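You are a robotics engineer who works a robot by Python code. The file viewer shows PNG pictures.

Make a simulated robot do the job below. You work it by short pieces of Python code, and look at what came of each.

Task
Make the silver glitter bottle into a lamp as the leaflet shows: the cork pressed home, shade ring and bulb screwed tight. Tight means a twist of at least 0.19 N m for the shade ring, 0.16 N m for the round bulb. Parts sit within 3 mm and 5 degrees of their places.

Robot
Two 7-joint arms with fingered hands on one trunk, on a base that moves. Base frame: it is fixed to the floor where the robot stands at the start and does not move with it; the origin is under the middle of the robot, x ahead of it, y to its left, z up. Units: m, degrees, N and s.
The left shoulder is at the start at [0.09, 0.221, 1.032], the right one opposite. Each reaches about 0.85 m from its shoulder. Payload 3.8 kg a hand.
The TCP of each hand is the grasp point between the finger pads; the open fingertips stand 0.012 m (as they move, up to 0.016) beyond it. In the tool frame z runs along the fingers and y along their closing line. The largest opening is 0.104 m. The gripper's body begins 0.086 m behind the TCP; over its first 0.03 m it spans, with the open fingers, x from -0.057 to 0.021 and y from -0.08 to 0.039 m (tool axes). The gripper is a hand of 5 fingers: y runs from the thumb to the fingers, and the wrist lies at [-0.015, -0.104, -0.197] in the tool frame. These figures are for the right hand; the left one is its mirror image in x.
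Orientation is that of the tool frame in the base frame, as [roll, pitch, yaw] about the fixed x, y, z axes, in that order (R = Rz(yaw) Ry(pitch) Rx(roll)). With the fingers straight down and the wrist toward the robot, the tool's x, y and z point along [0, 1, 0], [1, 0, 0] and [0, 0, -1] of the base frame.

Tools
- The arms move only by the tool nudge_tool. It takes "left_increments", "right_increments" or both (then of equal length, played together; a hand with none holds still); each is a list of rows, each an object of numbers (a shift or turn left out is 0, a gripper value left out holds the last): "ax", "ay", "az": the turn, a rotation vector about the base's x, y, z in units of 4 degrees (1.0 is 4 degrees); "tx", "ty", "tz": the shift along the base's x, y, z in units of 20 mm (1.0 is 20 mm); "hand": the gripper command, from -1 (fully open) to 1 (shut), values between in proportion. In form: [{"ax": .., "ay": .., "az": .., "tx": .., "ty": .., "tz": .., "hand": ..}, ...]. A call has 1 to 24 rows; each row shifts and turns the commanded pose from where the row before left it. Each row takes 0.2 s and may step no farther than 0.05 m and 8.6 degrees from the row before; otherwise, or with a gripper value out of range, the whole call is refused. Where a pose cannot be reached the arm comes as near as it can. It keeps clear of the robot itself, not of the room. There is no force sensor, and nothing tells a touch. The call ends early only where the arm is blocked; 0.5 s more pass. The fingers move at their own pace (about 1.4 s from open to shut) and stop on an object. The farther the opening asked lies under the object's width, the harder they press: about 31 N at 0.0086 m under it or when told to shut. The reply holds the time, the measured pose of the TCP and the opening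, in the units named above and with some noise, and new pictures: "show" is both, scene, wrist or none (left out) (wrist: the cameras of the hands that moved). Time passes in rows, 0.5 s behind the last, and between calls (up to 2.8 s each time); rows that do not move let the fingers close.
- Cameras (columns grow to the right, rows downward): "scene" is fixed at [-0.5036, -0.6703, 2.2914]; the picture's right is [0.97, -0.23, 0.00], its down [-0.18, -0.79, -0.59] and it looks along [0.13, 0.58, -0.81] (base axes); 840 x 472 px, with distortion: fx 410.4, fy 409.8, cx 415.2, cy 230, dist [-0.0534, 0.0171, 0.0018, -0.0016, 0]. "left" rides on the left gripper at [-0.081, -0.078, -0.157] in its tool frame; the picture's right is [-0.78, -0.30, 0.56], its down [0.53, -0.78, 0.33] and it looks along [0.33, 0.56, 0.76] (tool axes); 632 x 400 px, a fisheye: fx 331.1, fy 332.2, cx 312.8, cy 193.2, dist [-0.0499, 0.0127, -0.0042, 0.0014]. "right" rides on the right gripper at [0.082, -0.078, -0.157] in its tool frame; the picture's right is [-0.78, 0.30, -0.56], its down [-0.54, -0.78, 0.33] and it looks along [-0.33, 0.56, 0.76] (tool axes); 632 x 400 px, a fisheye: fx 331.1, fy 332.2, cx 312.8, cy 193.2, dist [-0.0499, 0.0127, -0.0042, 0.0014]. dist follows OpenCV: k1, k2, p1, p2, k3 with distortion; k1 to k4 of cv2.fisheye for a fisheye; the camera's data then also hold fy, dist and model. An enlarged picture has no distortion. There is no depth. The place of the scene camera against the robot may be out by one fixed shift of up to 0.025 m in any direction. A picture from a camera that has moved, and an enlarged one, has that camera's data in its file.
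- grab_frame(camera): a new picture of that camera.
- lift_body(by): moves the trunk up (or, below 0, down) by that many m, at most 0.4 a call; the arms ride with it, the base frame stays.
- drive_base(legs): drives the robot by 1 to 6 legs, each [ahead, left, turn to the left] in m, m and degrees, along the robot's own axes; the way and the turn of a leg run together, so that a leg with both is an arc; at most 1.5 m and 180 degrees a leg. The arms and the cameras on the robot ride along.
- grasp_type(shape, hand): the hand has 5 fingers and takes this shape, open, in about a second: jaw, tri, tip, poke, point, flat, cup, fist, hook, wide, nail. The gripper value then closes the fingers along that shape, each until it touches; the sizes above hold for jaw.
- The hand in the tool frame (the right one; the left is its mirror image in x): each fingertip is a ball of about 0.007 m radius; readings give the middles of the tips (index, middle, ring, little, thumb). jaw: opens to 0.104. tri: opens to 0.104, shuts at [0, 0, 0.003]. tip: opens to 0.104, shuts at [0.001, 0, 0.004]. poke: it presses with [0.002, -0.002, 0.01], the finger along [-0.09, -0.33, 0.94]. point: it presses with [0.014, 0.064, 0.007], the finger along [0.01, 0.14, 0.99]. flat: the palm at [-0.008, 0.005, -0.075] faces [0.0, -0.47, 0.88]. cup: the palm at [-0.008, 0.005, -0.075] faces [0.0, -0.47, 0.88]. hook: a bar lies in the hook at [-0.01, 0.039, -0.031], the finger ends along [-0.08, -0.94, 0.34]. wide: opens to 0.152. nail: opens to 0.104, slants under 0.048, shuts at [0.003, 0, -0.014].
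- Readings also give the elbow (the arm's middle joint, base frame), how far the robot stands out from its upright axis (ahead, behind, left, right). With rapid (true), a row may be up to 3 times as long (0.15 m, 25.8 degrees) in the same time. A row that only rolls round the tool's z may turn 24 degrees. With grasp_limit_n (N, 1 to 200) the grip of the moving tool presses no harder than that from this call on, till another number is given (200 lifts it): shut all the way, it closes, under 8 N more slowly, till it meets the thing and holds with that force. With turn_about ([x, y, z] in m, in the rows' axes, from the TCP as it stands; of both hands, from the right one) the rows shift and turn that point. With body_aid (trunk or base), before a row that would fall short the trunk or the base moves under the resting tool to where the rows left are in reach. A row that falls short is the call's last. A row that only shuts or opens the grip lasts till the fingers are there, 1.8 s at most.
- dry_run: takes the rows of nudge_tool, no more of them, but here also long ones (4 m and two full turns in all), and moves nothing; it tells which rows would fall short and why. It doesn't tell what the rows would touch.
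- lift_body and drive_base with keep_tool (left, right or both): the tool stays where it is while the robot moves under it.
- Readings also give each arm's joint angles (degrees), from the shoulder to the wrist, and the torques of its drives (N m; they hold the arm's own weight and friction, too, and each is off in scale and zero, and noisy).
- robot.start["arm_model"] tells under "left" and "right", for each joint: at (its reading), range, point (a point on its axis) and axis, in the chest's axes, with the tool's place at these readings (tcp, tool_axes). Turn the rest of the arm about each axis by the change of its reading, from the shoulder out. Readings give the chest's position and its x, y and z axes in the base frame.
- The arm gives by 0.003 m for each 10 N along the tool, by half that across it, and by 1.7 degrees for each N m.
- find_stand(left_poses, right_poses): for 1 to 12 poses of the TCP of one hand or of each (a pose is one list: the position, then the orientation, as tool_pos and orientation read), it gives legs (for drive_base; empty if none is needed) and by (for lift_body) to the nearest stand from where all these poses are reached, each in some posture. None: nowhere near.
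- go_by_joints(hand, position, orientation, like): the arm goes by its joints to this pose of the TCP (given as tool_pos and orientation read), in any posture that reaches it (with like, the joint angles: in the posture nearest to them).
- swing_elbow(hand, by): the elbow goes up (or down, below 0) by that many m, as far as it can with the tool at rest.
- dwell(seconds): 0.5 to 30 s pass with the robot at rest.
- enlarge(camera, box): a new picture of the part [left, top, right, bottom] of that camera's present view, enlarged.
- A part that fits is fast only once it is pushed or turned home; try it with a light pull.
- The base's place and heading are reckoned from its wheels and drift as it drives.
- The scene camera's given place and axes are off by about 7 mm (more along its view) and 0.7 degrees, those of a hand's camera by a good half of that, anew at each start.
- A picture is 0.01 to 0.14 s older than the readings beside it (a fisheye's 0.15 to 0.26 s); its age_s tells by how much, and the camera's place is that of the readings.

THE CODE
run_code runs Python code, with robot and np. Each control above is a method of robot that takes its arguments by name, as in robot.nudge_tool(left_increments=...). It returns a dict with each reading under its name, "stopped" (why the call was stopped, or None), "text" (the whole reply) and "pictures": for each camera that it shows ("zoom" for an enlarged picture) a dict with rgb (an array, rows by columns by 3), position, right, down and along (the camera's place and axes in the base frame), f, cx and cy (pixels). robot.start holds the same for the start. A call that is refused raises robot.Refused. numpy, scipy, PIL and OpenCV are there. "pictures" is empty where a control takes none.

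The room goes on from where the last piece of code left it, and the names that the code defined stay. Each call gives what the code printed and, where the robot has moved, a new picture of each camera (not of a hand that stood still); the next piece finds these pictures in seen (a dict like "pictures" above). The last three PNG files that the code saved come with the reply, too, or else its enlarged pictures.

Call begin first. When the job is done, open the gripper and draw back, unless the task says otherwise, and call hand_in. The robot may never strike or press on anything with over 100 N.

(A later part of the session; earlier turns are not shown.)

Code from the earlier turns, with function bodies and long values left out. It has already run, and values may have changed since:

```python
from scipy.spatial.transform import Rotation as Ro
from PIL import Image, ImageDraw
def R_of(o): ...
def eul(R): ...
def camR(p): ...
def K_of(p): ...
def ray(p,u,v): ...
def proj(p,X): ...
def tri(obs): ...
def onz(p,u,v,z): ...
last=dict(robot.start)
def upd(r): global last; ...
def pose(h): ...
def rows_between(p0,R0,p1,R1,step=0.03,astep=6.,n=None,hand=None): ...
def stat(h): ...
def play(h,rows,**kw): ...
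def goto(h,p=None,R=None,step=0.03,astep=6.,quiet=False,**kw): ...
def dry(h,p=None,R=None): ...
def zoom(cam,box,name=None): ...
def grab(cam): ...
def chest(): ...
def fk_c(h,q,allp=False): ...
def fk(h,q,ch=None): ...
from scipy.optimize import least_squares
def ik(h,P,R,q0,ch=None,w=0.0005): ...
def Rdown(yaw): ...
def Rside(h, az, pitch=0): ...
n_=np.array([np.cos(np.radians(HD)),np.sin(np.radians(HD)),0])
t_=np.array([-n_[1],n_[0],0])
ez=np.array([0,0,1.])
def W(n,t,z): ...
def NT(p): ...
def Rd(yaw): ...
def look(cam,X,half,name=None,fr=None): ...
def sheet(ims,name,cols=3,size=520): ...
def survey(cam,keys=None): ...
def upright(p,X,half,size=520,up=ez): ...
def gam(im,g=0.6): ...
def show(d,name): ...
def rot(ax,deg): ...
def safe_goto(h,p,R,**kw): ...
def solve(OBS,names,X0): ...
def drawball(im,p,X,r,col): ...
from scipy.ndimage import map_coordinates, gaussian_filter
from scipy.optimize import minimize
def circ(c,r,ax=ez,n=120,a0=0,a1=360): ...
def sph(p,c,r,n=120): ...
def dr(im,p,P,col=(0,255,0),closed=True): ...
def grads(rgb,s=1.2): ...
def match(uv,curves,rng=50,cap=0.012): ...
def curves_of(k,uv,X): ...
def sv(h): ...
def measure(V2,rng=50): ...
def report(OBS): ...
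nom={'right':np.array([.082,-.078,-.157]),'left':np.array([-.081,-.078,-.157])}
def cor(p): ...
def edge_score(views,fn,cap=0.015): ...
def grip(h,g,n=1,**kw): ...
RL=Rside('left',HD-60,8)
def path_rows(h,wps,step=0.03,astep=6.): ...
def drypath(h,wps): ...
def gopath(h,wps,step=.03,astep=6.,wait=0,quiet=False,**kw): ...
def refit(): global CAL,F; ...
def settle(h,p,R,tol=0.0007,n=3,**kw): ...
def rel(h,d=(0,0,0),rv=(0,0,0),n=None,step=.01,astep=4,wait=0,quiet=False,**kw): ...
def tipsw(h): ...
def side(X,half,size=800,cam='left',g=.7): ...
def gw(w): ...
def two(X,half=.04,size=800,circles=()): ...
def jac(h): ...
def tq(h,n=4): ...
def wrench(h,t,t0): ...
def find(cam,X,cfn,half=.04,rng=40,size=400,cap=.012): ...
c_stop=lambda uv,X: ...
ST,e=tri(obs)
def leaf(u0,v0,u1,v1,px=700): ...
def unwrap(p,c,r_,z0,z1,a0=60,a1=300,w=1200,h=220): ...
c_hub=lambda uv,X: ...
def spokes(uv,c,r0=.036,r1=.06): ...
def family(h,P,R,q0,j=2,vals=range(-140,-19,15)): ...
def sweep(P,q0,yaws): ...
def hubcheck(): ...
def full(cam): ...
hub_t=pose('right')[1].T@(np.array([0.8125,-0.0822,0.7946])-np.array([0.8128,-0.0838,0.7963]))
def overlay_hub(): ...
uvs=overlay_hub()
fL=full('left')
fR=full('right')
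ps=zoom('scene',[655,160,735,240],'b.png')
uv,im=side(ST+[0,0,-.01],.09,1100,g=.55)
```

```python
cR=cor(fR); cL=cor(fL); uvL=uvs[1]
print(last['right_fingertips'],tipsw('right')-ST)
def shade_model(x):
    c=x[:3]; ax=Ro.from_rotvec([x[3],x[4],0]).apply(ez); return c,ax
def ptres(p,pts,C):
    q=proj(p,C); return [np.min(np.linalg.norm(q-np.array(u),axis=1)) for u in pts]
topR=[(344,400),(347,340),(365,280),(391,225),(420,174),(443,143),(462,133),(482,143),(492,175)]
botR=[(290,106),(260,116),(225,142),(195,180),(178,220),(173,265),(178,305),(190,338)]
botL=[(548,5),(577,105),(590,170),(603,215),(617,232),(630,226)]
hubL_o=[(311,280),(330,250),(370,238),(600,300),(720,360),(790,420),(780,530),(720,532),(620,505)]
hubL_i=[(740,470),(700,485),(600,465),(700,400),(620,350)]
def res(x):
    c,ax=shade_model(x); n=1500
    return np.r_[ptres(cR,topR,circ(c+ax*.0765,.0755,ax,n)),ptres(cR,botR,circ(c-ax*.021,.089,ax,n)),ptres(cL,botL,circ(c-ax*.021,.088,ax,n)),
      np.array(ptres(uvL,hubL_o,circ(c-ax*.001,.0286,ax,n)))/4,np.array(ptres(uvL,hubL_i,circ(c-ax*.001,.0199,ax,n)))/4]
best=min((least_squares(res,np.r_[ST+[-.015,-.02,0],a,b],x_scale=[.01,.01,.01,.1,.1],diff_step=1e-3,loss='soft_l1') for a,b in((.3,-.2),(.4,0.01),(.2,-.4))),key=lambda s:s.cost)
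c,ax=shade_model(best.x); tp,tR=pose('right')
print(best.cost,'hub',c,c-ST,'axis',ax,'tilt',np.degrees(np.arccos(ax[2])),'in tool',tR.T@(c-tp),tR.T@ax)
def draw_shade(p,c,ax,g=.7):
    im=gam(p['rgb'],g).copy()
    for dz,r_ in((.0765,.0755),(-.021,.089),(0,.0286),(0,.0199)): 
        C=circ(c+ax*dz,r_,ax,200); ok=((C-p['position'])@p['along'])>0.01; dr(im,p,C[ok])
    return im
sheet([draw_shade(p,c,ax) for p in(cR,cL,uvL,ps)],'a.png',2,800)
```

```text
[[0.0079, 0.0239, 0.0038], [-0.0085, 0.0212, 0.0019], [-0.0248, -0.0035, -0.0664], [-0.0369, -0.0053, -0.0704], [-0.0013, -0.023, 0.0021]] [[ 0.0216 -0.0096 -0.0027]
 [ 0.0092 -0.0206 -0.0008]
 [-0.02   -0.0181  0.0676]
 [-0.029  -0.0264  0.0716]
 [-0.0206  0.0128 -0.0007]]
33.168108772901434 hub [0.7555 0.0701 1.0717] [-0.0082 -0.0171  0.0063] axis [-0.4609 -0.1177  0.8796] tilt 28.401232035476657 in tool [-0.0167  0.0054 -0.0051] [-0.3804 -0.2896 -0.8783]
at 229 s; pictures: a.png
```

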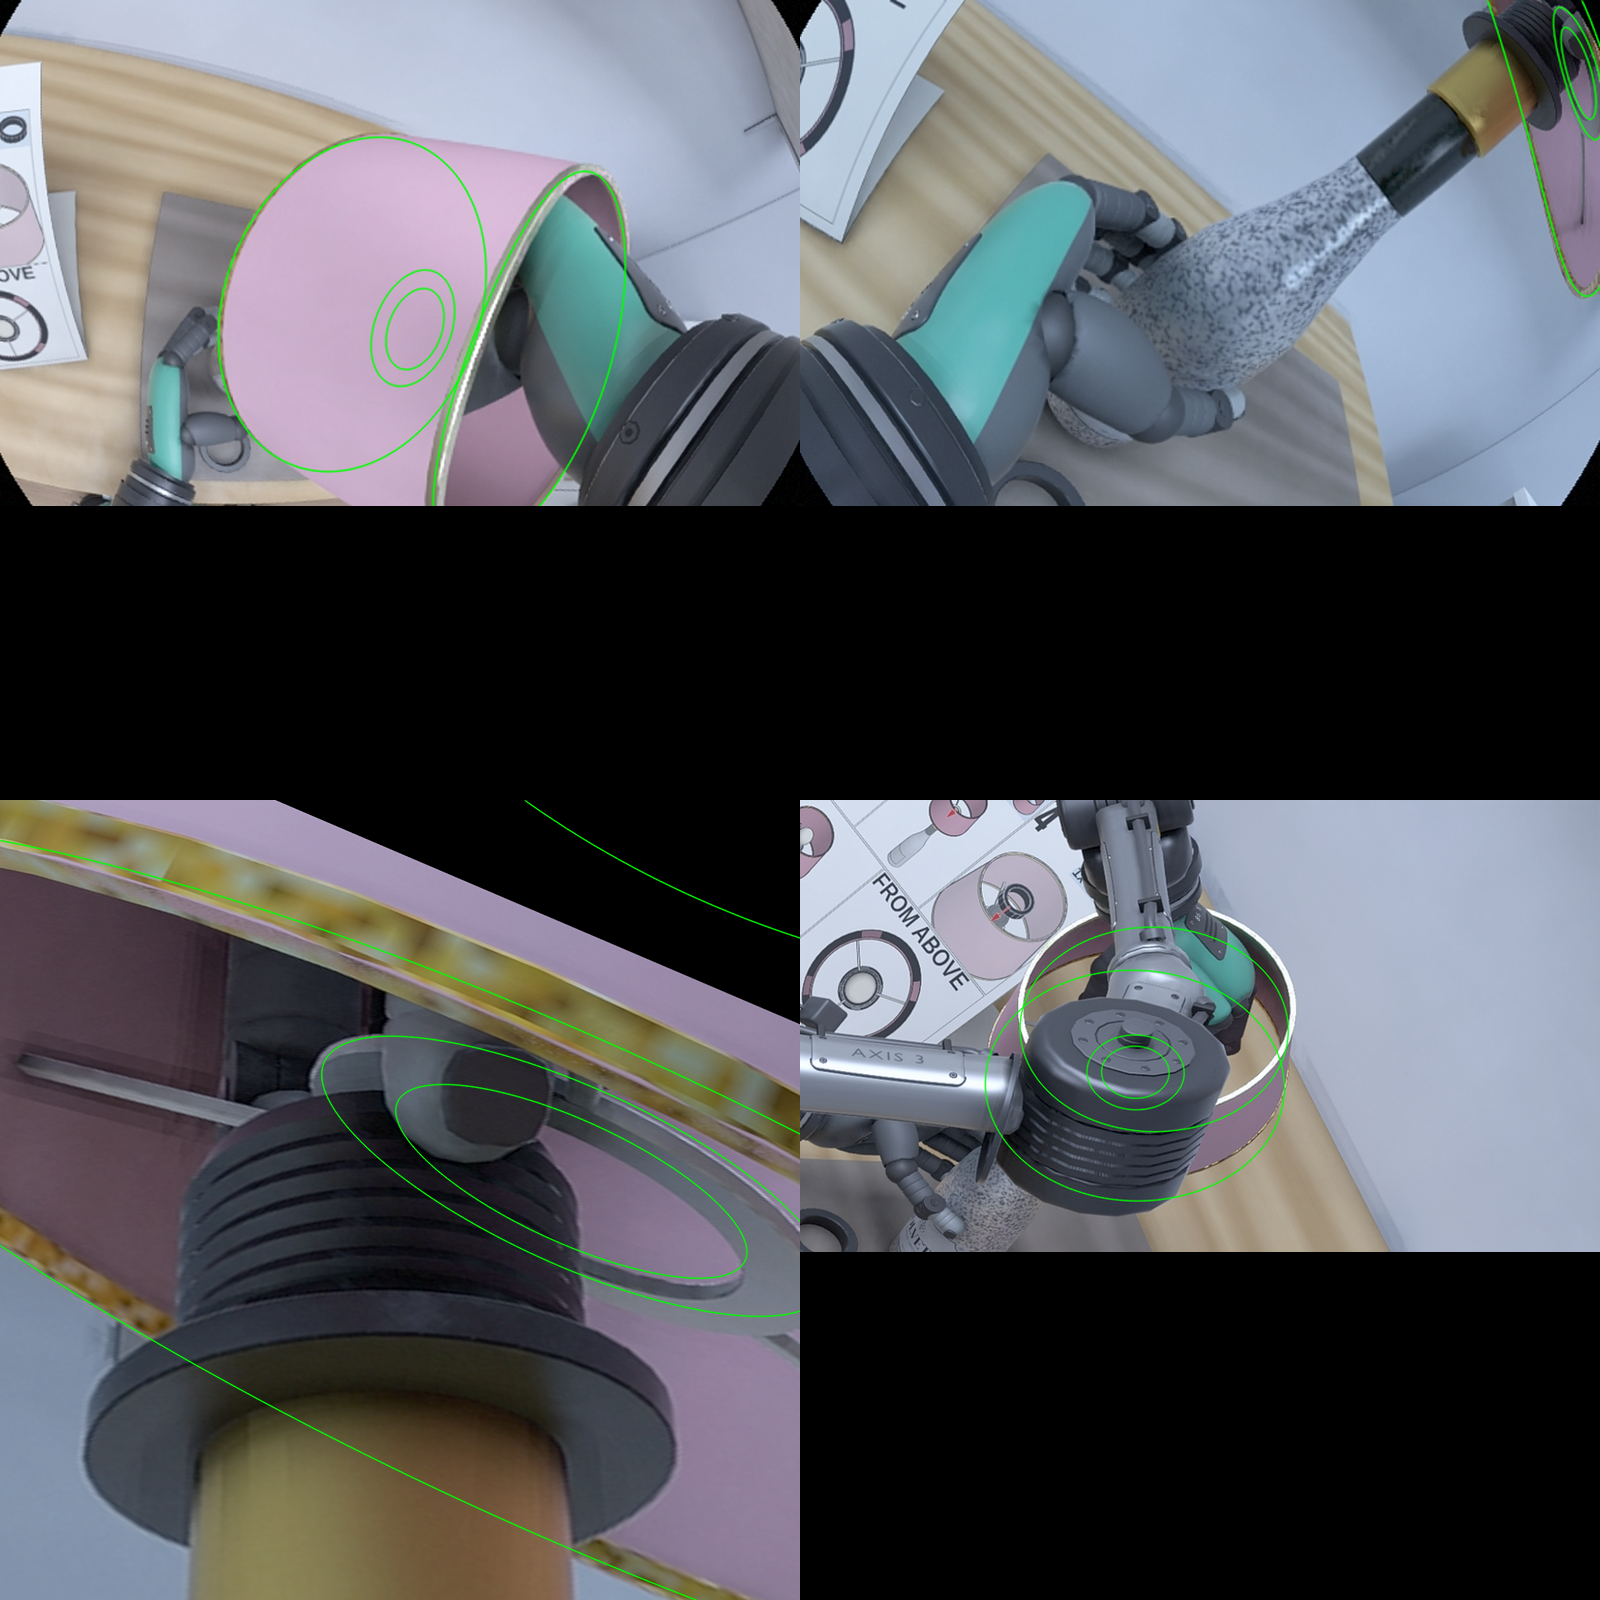

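```python
def look(cam,X,half,name=None,fr=None):
    fr=fr or grab(cam)
    u,v=proj(fr,X)[0]; d=np.linalg.norm(np.array(X)-fr['position']); H,Wd=fr['rgb'].shape[:2]; h=min(max(half/d*fr['f'],28),H/2-1)
    if not(2<u<Wd-2 and 2<v<H-2): return None
    l=np.clip(u-h,0,Wd-2*h); t=np.clip(v-h,0,H-2*h)
    p=zoom(cam,[l,t,l+2*h,t+2*h],name); p['cam']=cam
    if cam!='scene': p['tp'],p['tR']=pose(cam)
    return p
grip('left',gw(.068),grasp_limit_n=20); grip('left',-1)
rel('left',-RL[:,2]*.12,step=.015,wait=1); stat('right')
uv,im=side(ST,.11,1000,g=.55); Image.fromarray(im).save('a.png')
f2=full('right'); print(np.abs(f2['rgb'].astype(int)-fR['rgb'])[100:,170:500].mean())
```

```text
left pos [0.7367 0.2004 0.8792] ori [178.7, 81.7, 102.3] w 0.0968 q [-11.1, 17.6, -19.3, 101.1, -20.4, 1.8, 116.6] tq [6.0, 0.74, 1.48, 6.75, 0.0, 0.99, 0.07] t 238.4
right pos [0.7619 0.0863 1.0666] ori [-179.6, -0.2, 51.0] w 0.0329 q [107.2, 23.0, -103.4, 97.1, 65.5, -85.0, 98.9] tq [10.72, -0.67, 6.81, -0.54, -0.23, 0.08, -0.07] t 238.4
15.240582491582492
at 241 s; pictures: scene, left, a.png
```

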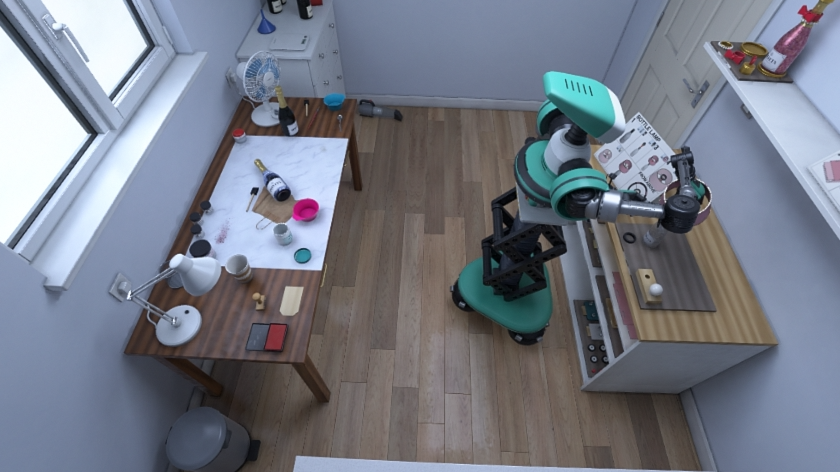

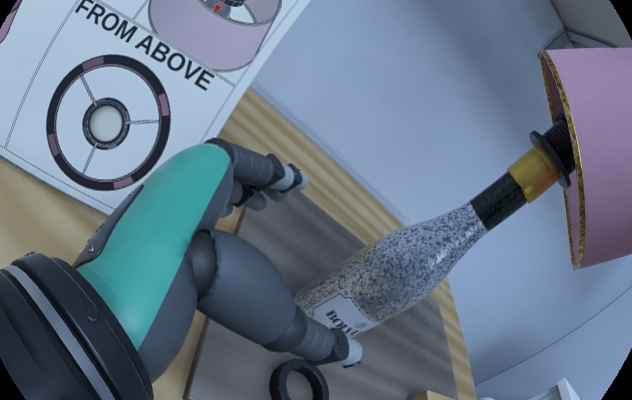

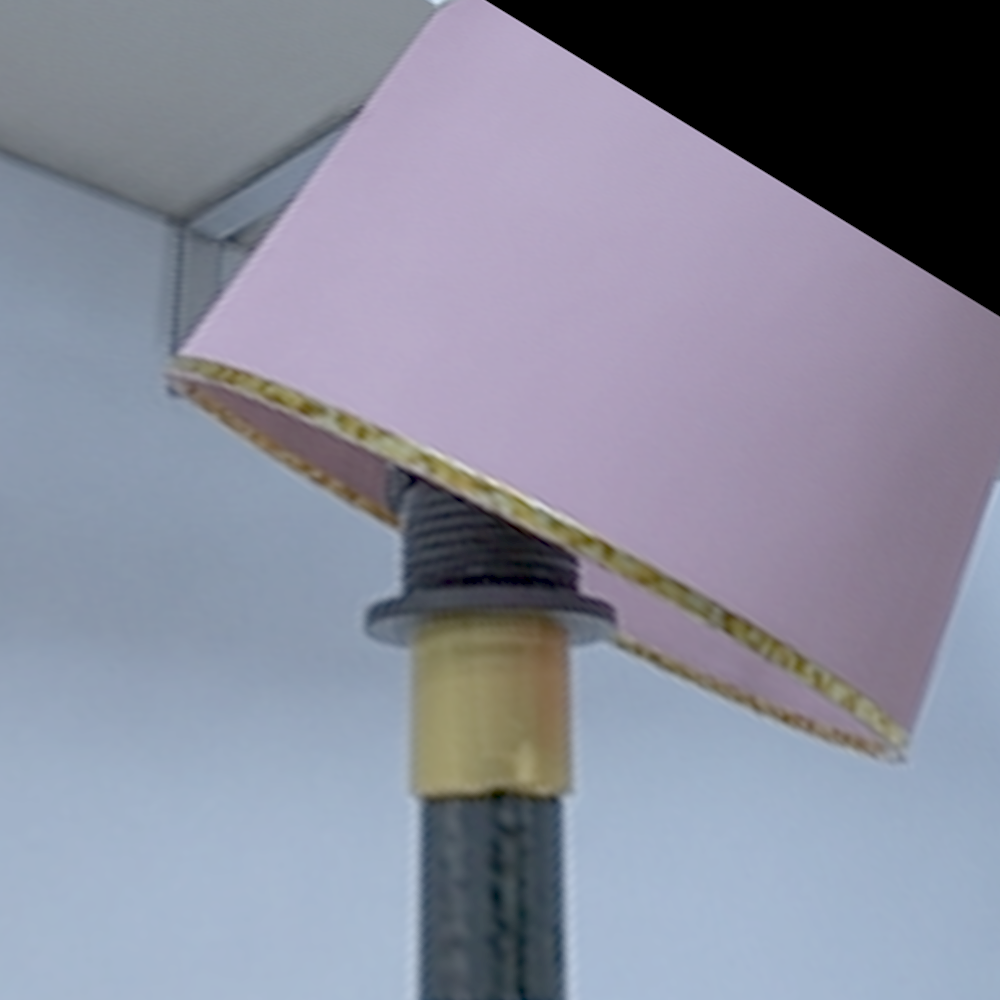

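```python
def fit_shade(views,x0,show=None):
    def curves(x):
        c,ax=shade_model(x); return [circ(c+ax*dz,r_,ax,240) for dz,r_ in((.0765,.0757),(-.0205,.0885))]
    # gold rims: brighter in green than in blue, unlike the pink wall
    maps=[]
    for p in views:
        g=p['rgb'].astype(np.float32); m=np.clip((g[...,1]-g[...,2])/(g.sum(2)+30)*8+0.35,-.2,.6); maps.append(m)
    x=np.array(x0,float)
    for s in(3,1.2):
        M=[gaussian_filter(m,s) for m in maps]
        def f(y):
            xx=x+y*np.array([.003,.003,.003,.04,.04]); tot=0
            for p,m in zip(views,M):
                for C in curves(xx):
                    q=proj(p,C); tot+=map_coordinates(m,[q[:,1],q[:,0]],order=1,mode='nearest').mean()
            return -tot
        r=minimize(f,np.zeros(5),method='Powell',bounds=[(-2,2)]*5); x=x+r.x*np.array([.003,.003,.003,.04,.04])
    return x
xs=best.x.copy()
sheet([draw_shade(p,*shade_model(xs)) for p in(cor(f2),uv)],'a.png',2,900)
pn=np.array([0,-.47,.88]);pn/=np.linalg.norm(pn); fd=np.array([0,pn[2],-pn[1]]); PALM=np.array([.008,.005,-.075])
def Rtray(az,pitch=0):
    f=np.cos(np.radians(az))*n_+np.sin(np.radians(az))*t_; xw=np.cross(f,ez)
    return rot(xw,pitch)@np.array([xw,f,ez]).T@np.array([[1,0,0],fd,pn])
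RT=Rtray(-20)
def trayp(palm,R): return palm-R@PALM
wps=[(W(0.60,0.40,0.92),None),(trayp(W(0.53,0.27,0.93),RT),RT)]
print(drypath('left',wps+[(trayp(W(0.60,0.224,0.95),RT),RT),(trayp(W(0.60,0.224,1.05),RT),RT)]), NT(wps[1][0]))
```

```text
every row is in reach
left fingertips at the last pose, as now bent (base frame): [[0.715, 0.008, 1.092], [0.706, -0.007, 1.092], [0.695, -0.02, 1.088], [0.677, -0.025, 1.073], [0.628, 0.065, 1.145]] [0.5618 0.2669 0.9985]
at 243 s; pictures: scene, a.png
```

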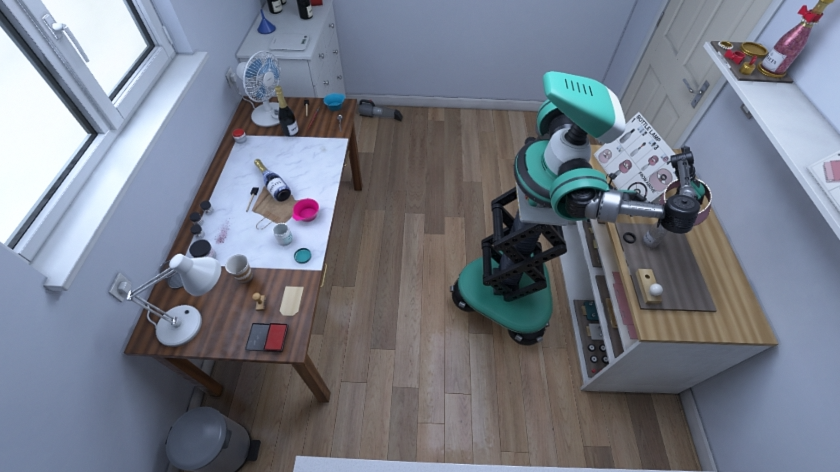

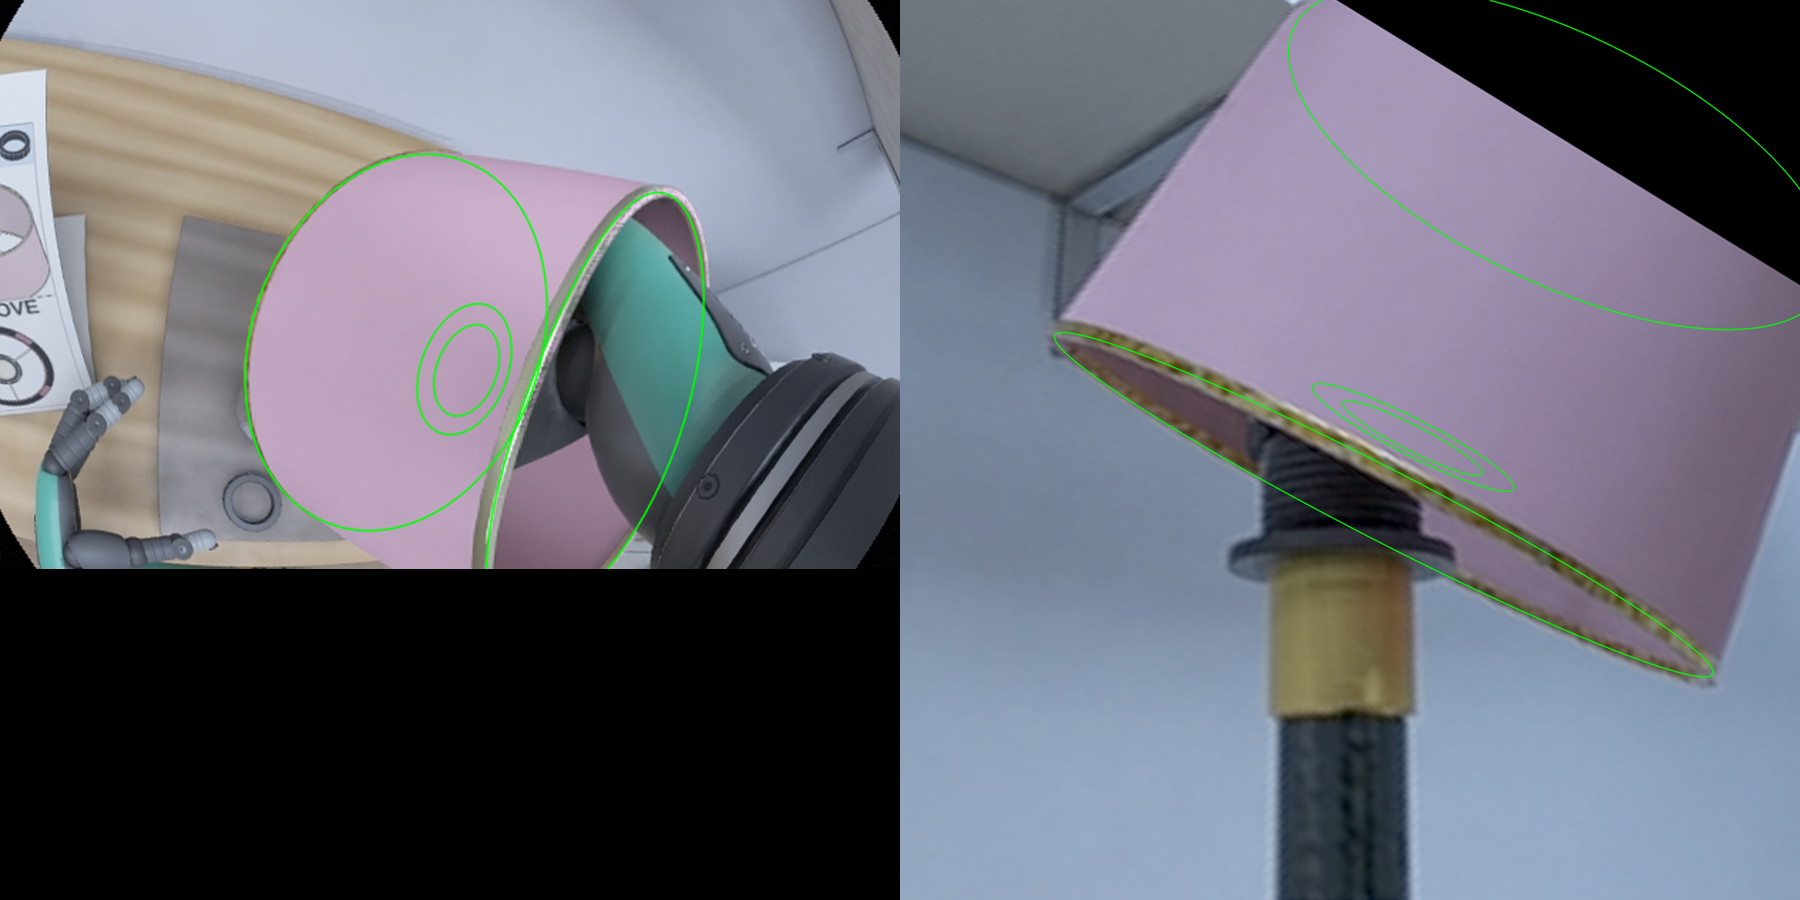

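```python
gopath('left',[(W(0.56,0.39,0.90),None)],step=.02)
upd(robot.grasp_type(shape='flat',hand='left')); upd(robot.dwell(seconds=.5))
T=np.array(last['left_fingertips']); print(T); print('in tray axes',np.c_[(T-PALM)[:,0],(T-PALM)@fd,(T-PALM)@pn])
def sweepcheck(h,wps,pts):
    p0,R0=pose(h); c,ax=shade_model(xs); rim=circ(c-ax*.021,.089,ax,90); dB=9;dS=9;zmin=9
    for p,R in wps:
        R=R0 if R is None else R; rv=Ro.from_matrix(R@R0.T).as_rotvec()
        for s in np.linspace(0,1,12):
            X=p0+(p-p0)*s+pts@(Ro.from_rotvec(rv*s).as_matrix()@R0).T
            dB=min(dB,np.min(np.linalg.norm(X[:,:2]-ST[:2],axis=1))); dS=min(dS,np.min(np.linalg.norm(X[:,None]-rim[None],axis=2))); zmin=min(zmin,X[:,2].min())
        p0,R0=p,R
    print('bottle axis',dB,'rim',dS,'zmin',zmin)
pts=np.vstack([T,PALM,nom['left'],[.015,-.104,-.197]])
wps=[(trayp(W(0.50,0.29,0.92),RT),RT)]
sweepcheck('left',wps,pts); print(drypath('left',wps))
```

```text
left pos [0.6477 0.214  0.8987] ori [178.7, 81.7, 102.4] w 0.0968 q [-29.4, 15.4, -16.4, 116.3, -22.3, 2.6, 110.8] tq [2.97, 0.07, 0.59, 7.1, 0.06, 1.13, 0.05] t 246.9
[[-0.0114  0.0968 -0.0245]
 [ 0.0107  0.1058 -0.0196]
 [ 0.0332  0.0976 -0.0235]
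 [ 0.0551  0.0747 -0.0352]
 [-0.041   0.0565 -0.0469]]
in tray axes [[-0.0194  0.1048  0.0013]
 [ 0.0027  0.115   0.0014]
 [ 0.0252  0.1059  0.0018]
 [ 0.0471  0.0802  0.0023]
 [-0.049   0.0587  0.0005]]
bottle axis 0.08860559385026812 rim 0.09635855911205526 zmin 0.8439803521016298
every row is in reach
left fingertips at the last pose, as now bent (base frame): [[0.658, 0.093, 0.922], [0.654, 0.068, 0.922], [0.633, 0.056, 0.921], [0.599, 0.054, 0.923], [0.639, 0.144, 0.921]]
at 249 s; pictures: scene, left
```

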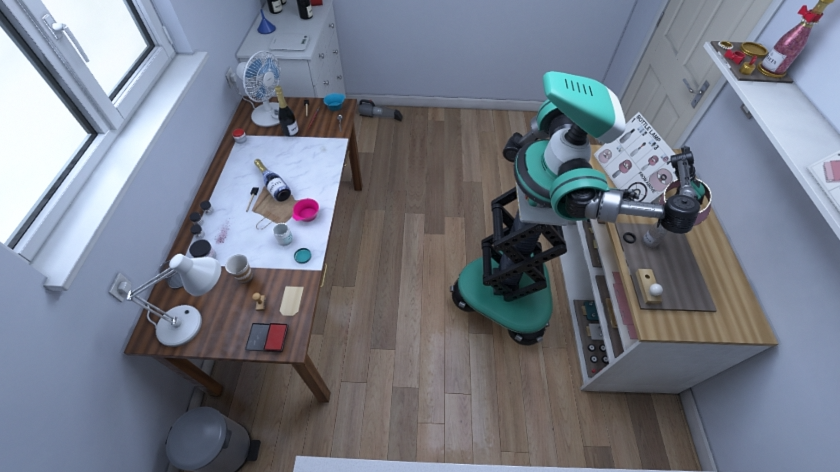

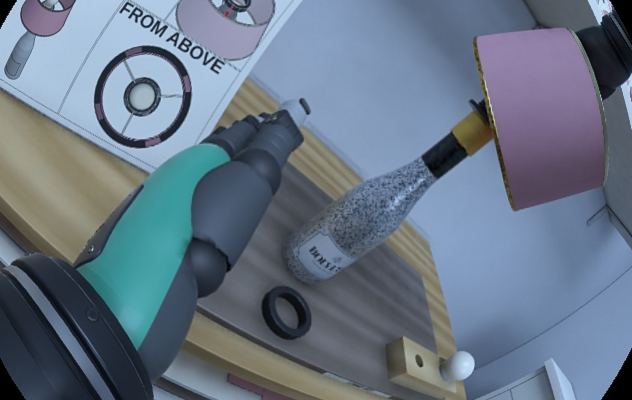

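```python
gopath('left',wps,step=.02,astep=5)
wps=[(trayp(W(0.595,0.228,0.945),RT),RT)]
sweepcheck('left',wps,pts)
gopath('left',wps,step=.015,wait=1)
print(np.array([NT(t) for t in tipsw('left')]))
uv,im=side(ST,.06,1000,g=.55); Image.fromarray(im).save('a.png')
zoom('scene',[610,160,730,280],'b.png');
```

```text
left pos [0.5923 0.1289 0.991 ] ori [-27.9, -0.3, -126.5] w 0.0 q [-7.7, 12.5, -52.3, 94.3, 40.5, 49.2, 134.9] tq [4.05, -3.68, 0.06, 6.93, -0.66, 0.8, 0.05] t 253.8
bottle axis 0.061194906794860594 rim 0.06905412013461014 zmin 0.8656431304742185
left pos [0.6641 0.0362 1.0122] ori [-28.1, 0.4, -126.6] w 0.0 q [7.6, -1.7, -51.2, 77.9, 44.0, 44.1, 133.4] tq [7.92, -7.12, 0.13, 6.5, -0.65, 0.84, 0.08] t 256.9
[[0.7003 0.2079 0.9451]
 [0.7023 0.1836 0.945 ]
 [0.686  0.1656 0.9453]
 [0.6535 0.1541 0.9451]
 [0.6684 0.2507 0.9443]]
at 257 s; pictures: scene, left, a.png, b.png
```

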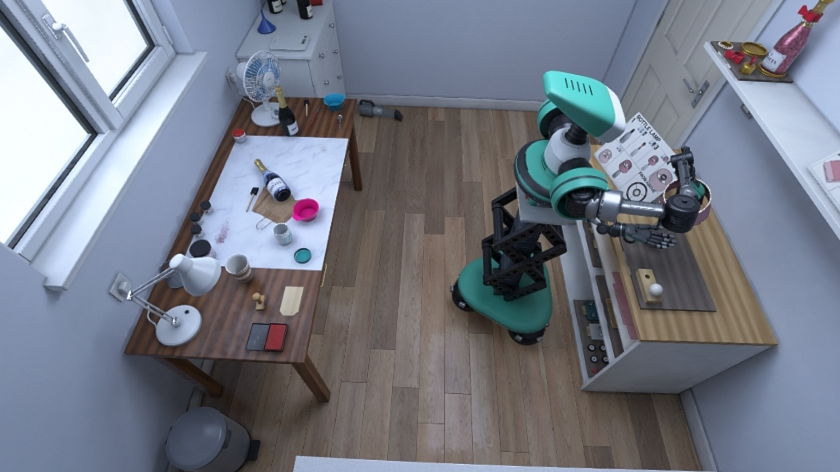

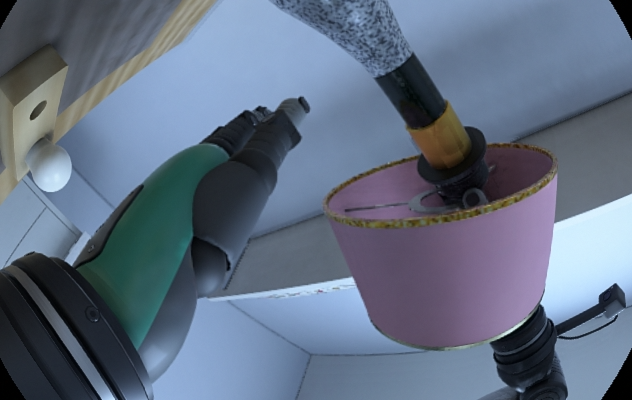

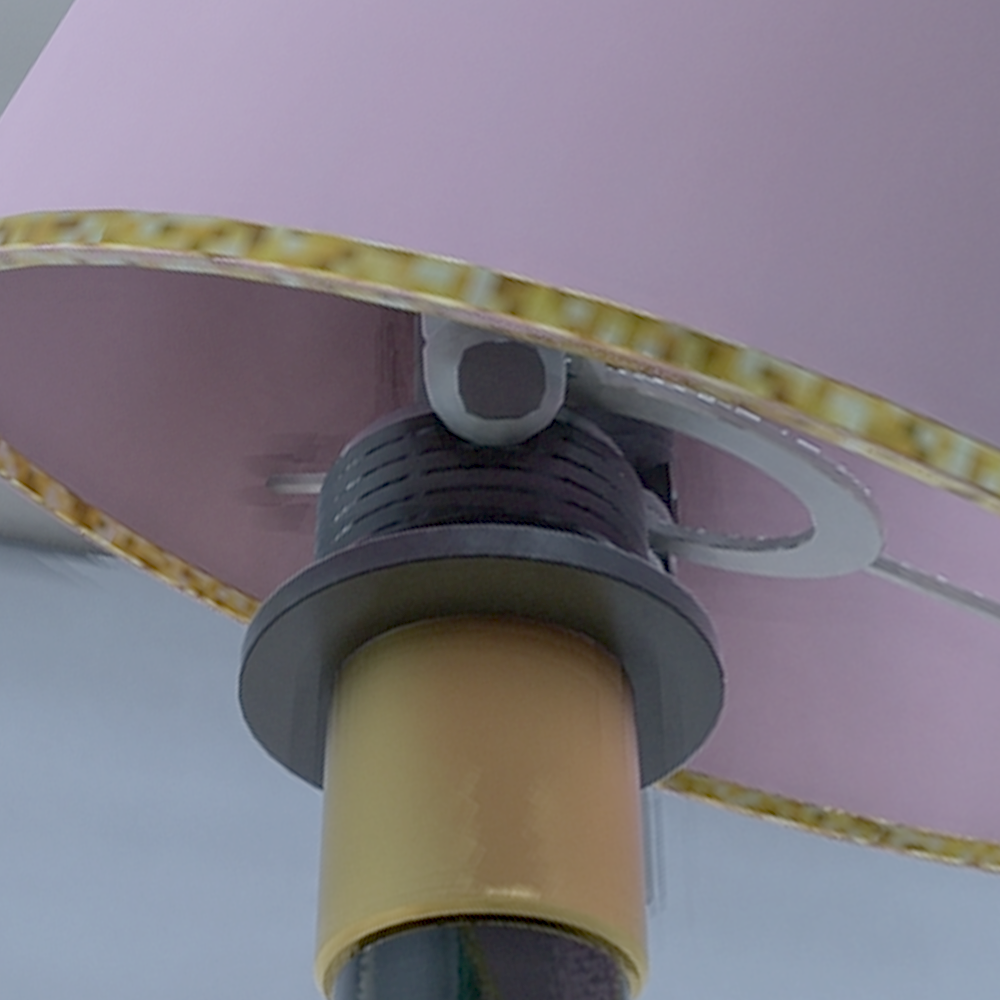

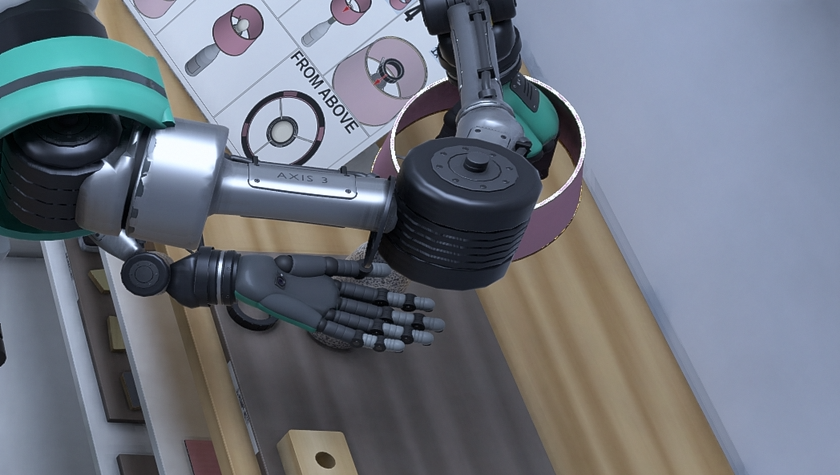

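```python
def palm(): tp,tR=pose('left'); return tp+tR@PALM
def shade_state(name='a.png'):
    global xs
    a=cor(full('right')); b=cor(look('left',ST,.13))
    xs=fit_shade([a,b],xs); xs=fit_shade([a,b],xs); c,ax=shade_model(xs)
    print('hub-ST (n,t,z)',NT(c-ST),'axis',NT(ax),'tilt',round(np.degrees(np.arccos(ax[2])),1),'low rim z',round(circ(c-ax*.022,.089,ax)[:,2].min(),4),'palm',NT(palm()),'w',last['right_width'])
    sheet([draw_shade(a,c,ax),draw_shade(upright(b,ST,.12,900),c,ax)],name,2,900)
gopath('left',[(trayp(W(0.6226,0.2307,0.96),RT),RT),(trayp(W(0.6226,0.2307,0.99),RT),RT)],step=.008,wait=.8)
shade_state()
```

```text
left pos [0.6918 0.0358 1.0586] ori [-28.4, 0.1, -126.5] w 0.0 q [9.9, -1.1, -48.9, 84.7, 51.1, 36.7, 127.0] tq [8.77, -6.47, 0.55, 6.79, -0.6, 0.59, 0.08] t 259.8
hub-ST (n,t,z) [-0.0049 -0.0157  0.0074] axis [-0.4211 -0.2221  0.8794] tilt 28.4 low rim z 1.0112 palm [0.6215 0.233  0.9902] w 0.0335
at 260 s; pictures: scene, left, a.png
```

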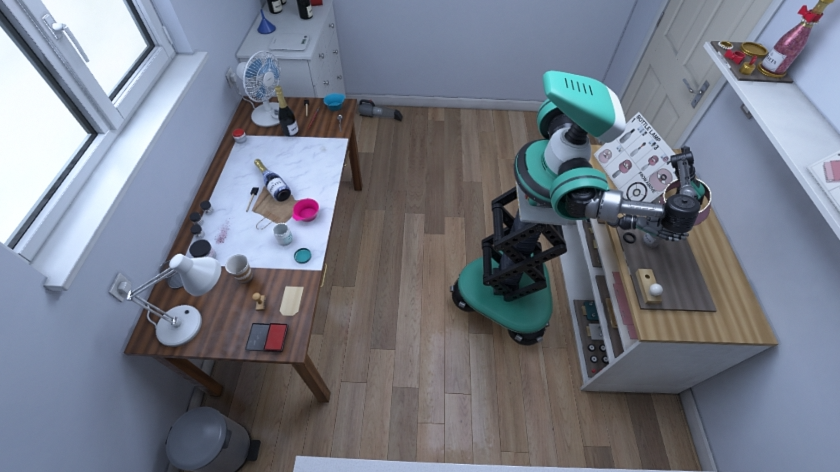

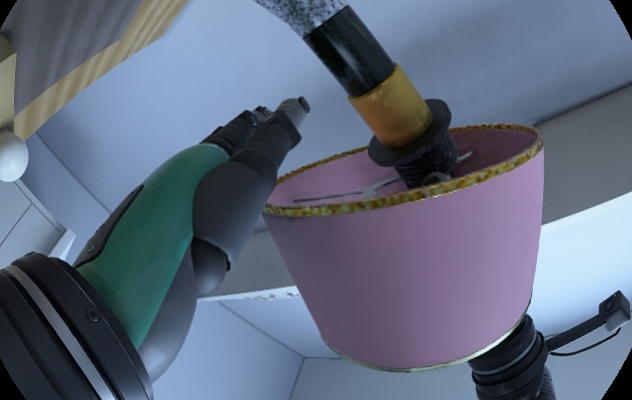

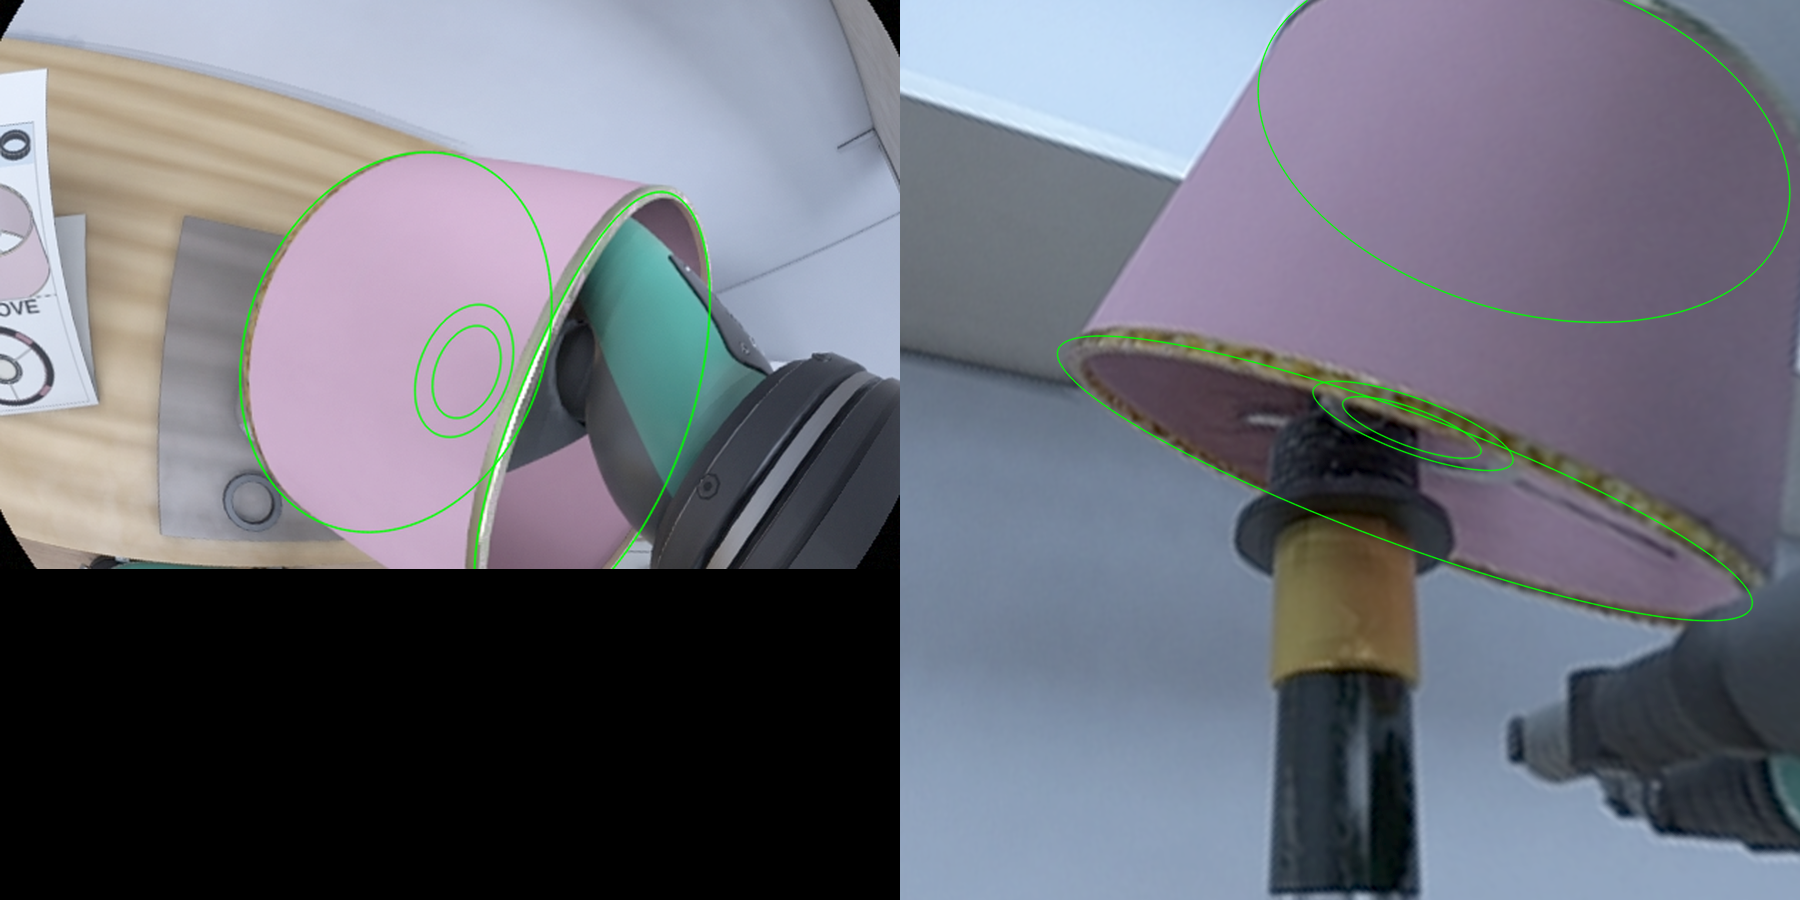

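```python
fdir=np.cos(np.radians(-20))*n_+np.sin(np.radians(-20))*t_
RT2=rot(fdir,-6)@Rtray(-20,6)
print('thumb tip rel palm z',(RT2@(T[4]-PALM))[2],'middle',(RT2@(T[1]-PALM))[2])
gopath('left',[(trayp(W(0.6226,0.2307,0.992),RT2),RT2)],step=.004,astep=2,quiet=True)
rel('left',[0,0,.014],step=.002,wait=.8)
shade_state()
```

```text
thumb tip rel palm z 0.0014951831090443419 middle 0.013602633838117153
left pos [0.6913 0.0426 1.076 ] ori [-22.0, -6.1, -126.5] w 0.0 q [13.7, -1.5, -52.2, 81.4, 51.2, 45.9, 133.7] tq [10.3, -6.59, 0.89, 7.43, -0.73, 0.66, 0.07] t 263.7
hub-ST (n,t,z) [-0.0052 -0.0133  0.008 ] axis [-0.3878 -0.188   0.9024] tilt 25.5 low rim z 1.0152 palm [0.6238 0.2295 1.0058] w 0.0342
at 264 s; pictures: scene, left, a.png
```

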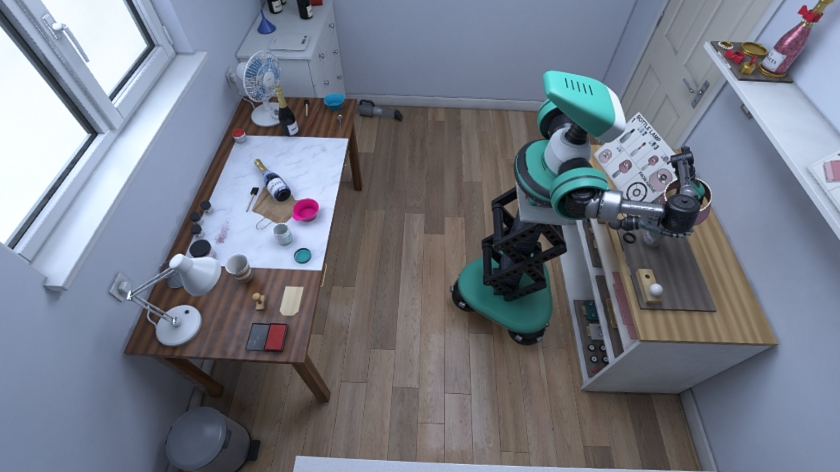

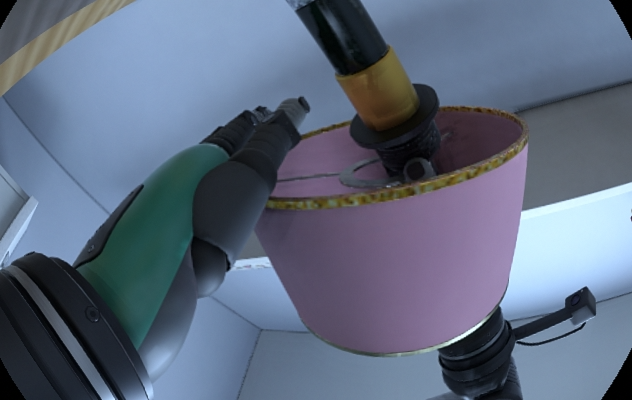

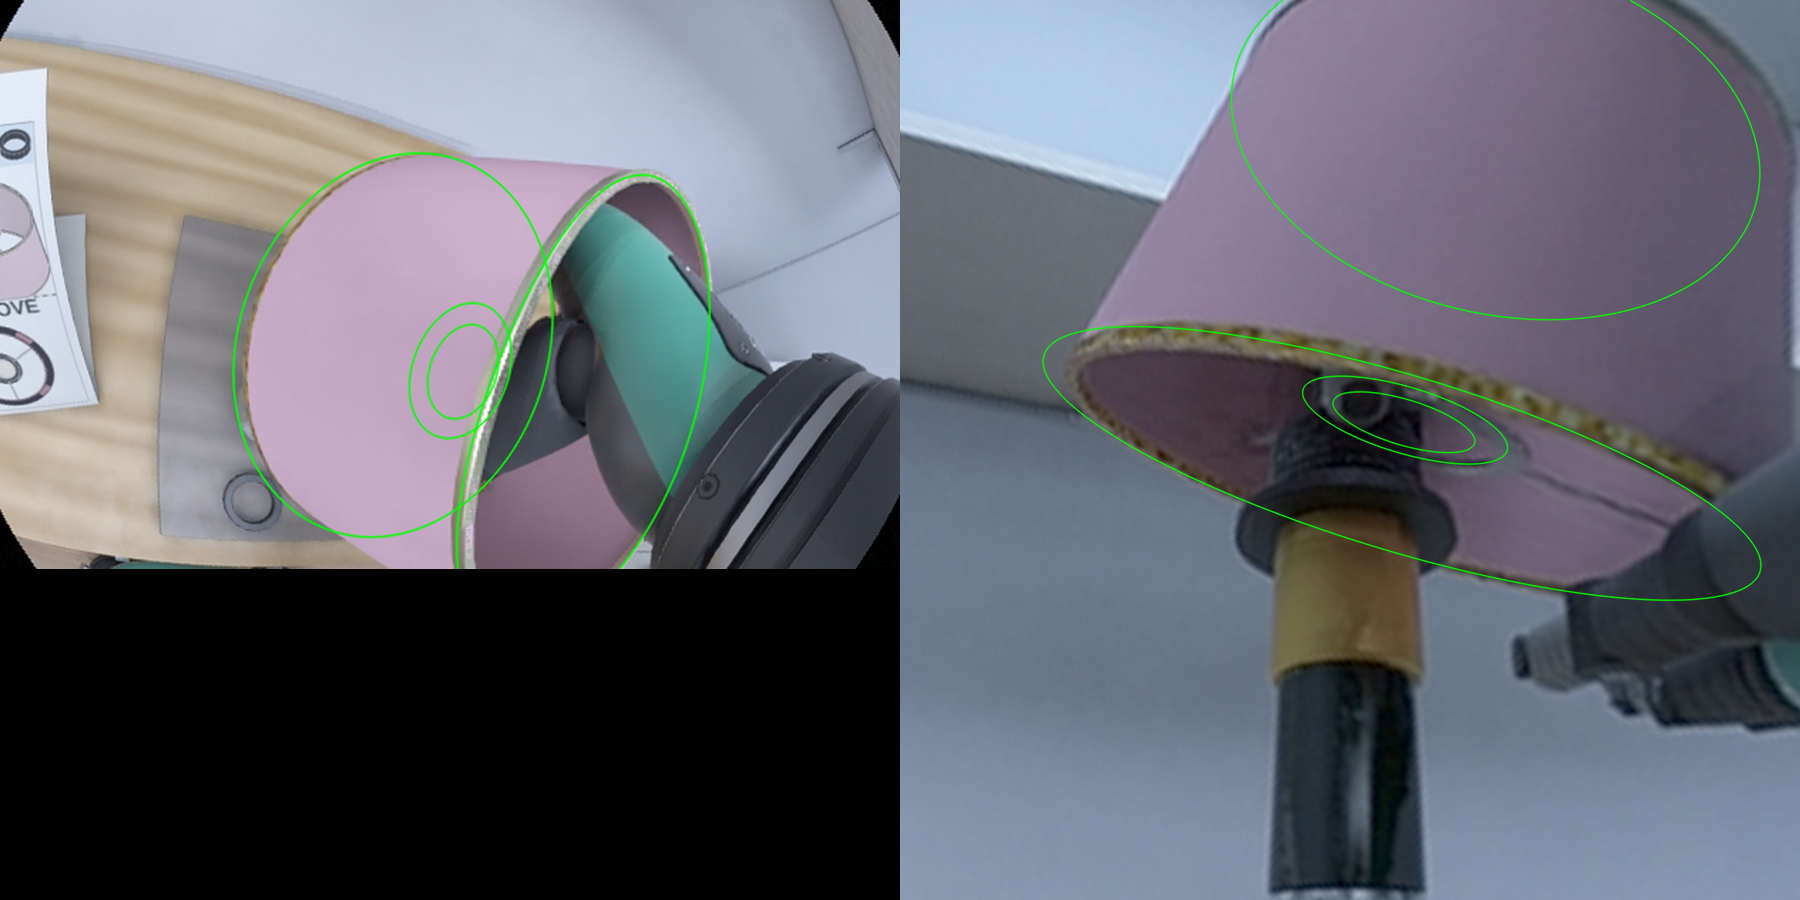

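```python
rel('left',[0,0,.012],step=.002,wait=.8); print(NT(palm()),last['right_width'])
def views():
    global a_,b_,c_
    a_=cor(full('right')); b_=upright(cor(look('left',ST,.13)),ST,.12,1000); c_=upright(cor(look('left',ST,.05)),ST+[0,0,-.003],.05,1000)
    Image.fromarray(gam(a_['rgb'],.7)).resize((1264,800),Image.LANCZOS).save('a.png'); Image.fromarray(gam(b_['rgb'],.6)).save('b.png'); Image.fromarray(gam(c_['rgb'],.5)).save('c.png')
views()
```

```text
left pos [0.6929 0.043  1.0854] ori [-21.8, -6.2, -126.5] w 0.0 q [13.5, -1.8, -51.6, 83.2, 51.8, 44.4, 132.3] tq [9.4, -6.53, 0.78, 7.06, -0.69, 0.61, 0.13] t 266.0
[0.6254 0.2301 1.0152] 0.0342
at 266 s; pictures: scene, left, a.png, b.png, c.png
```

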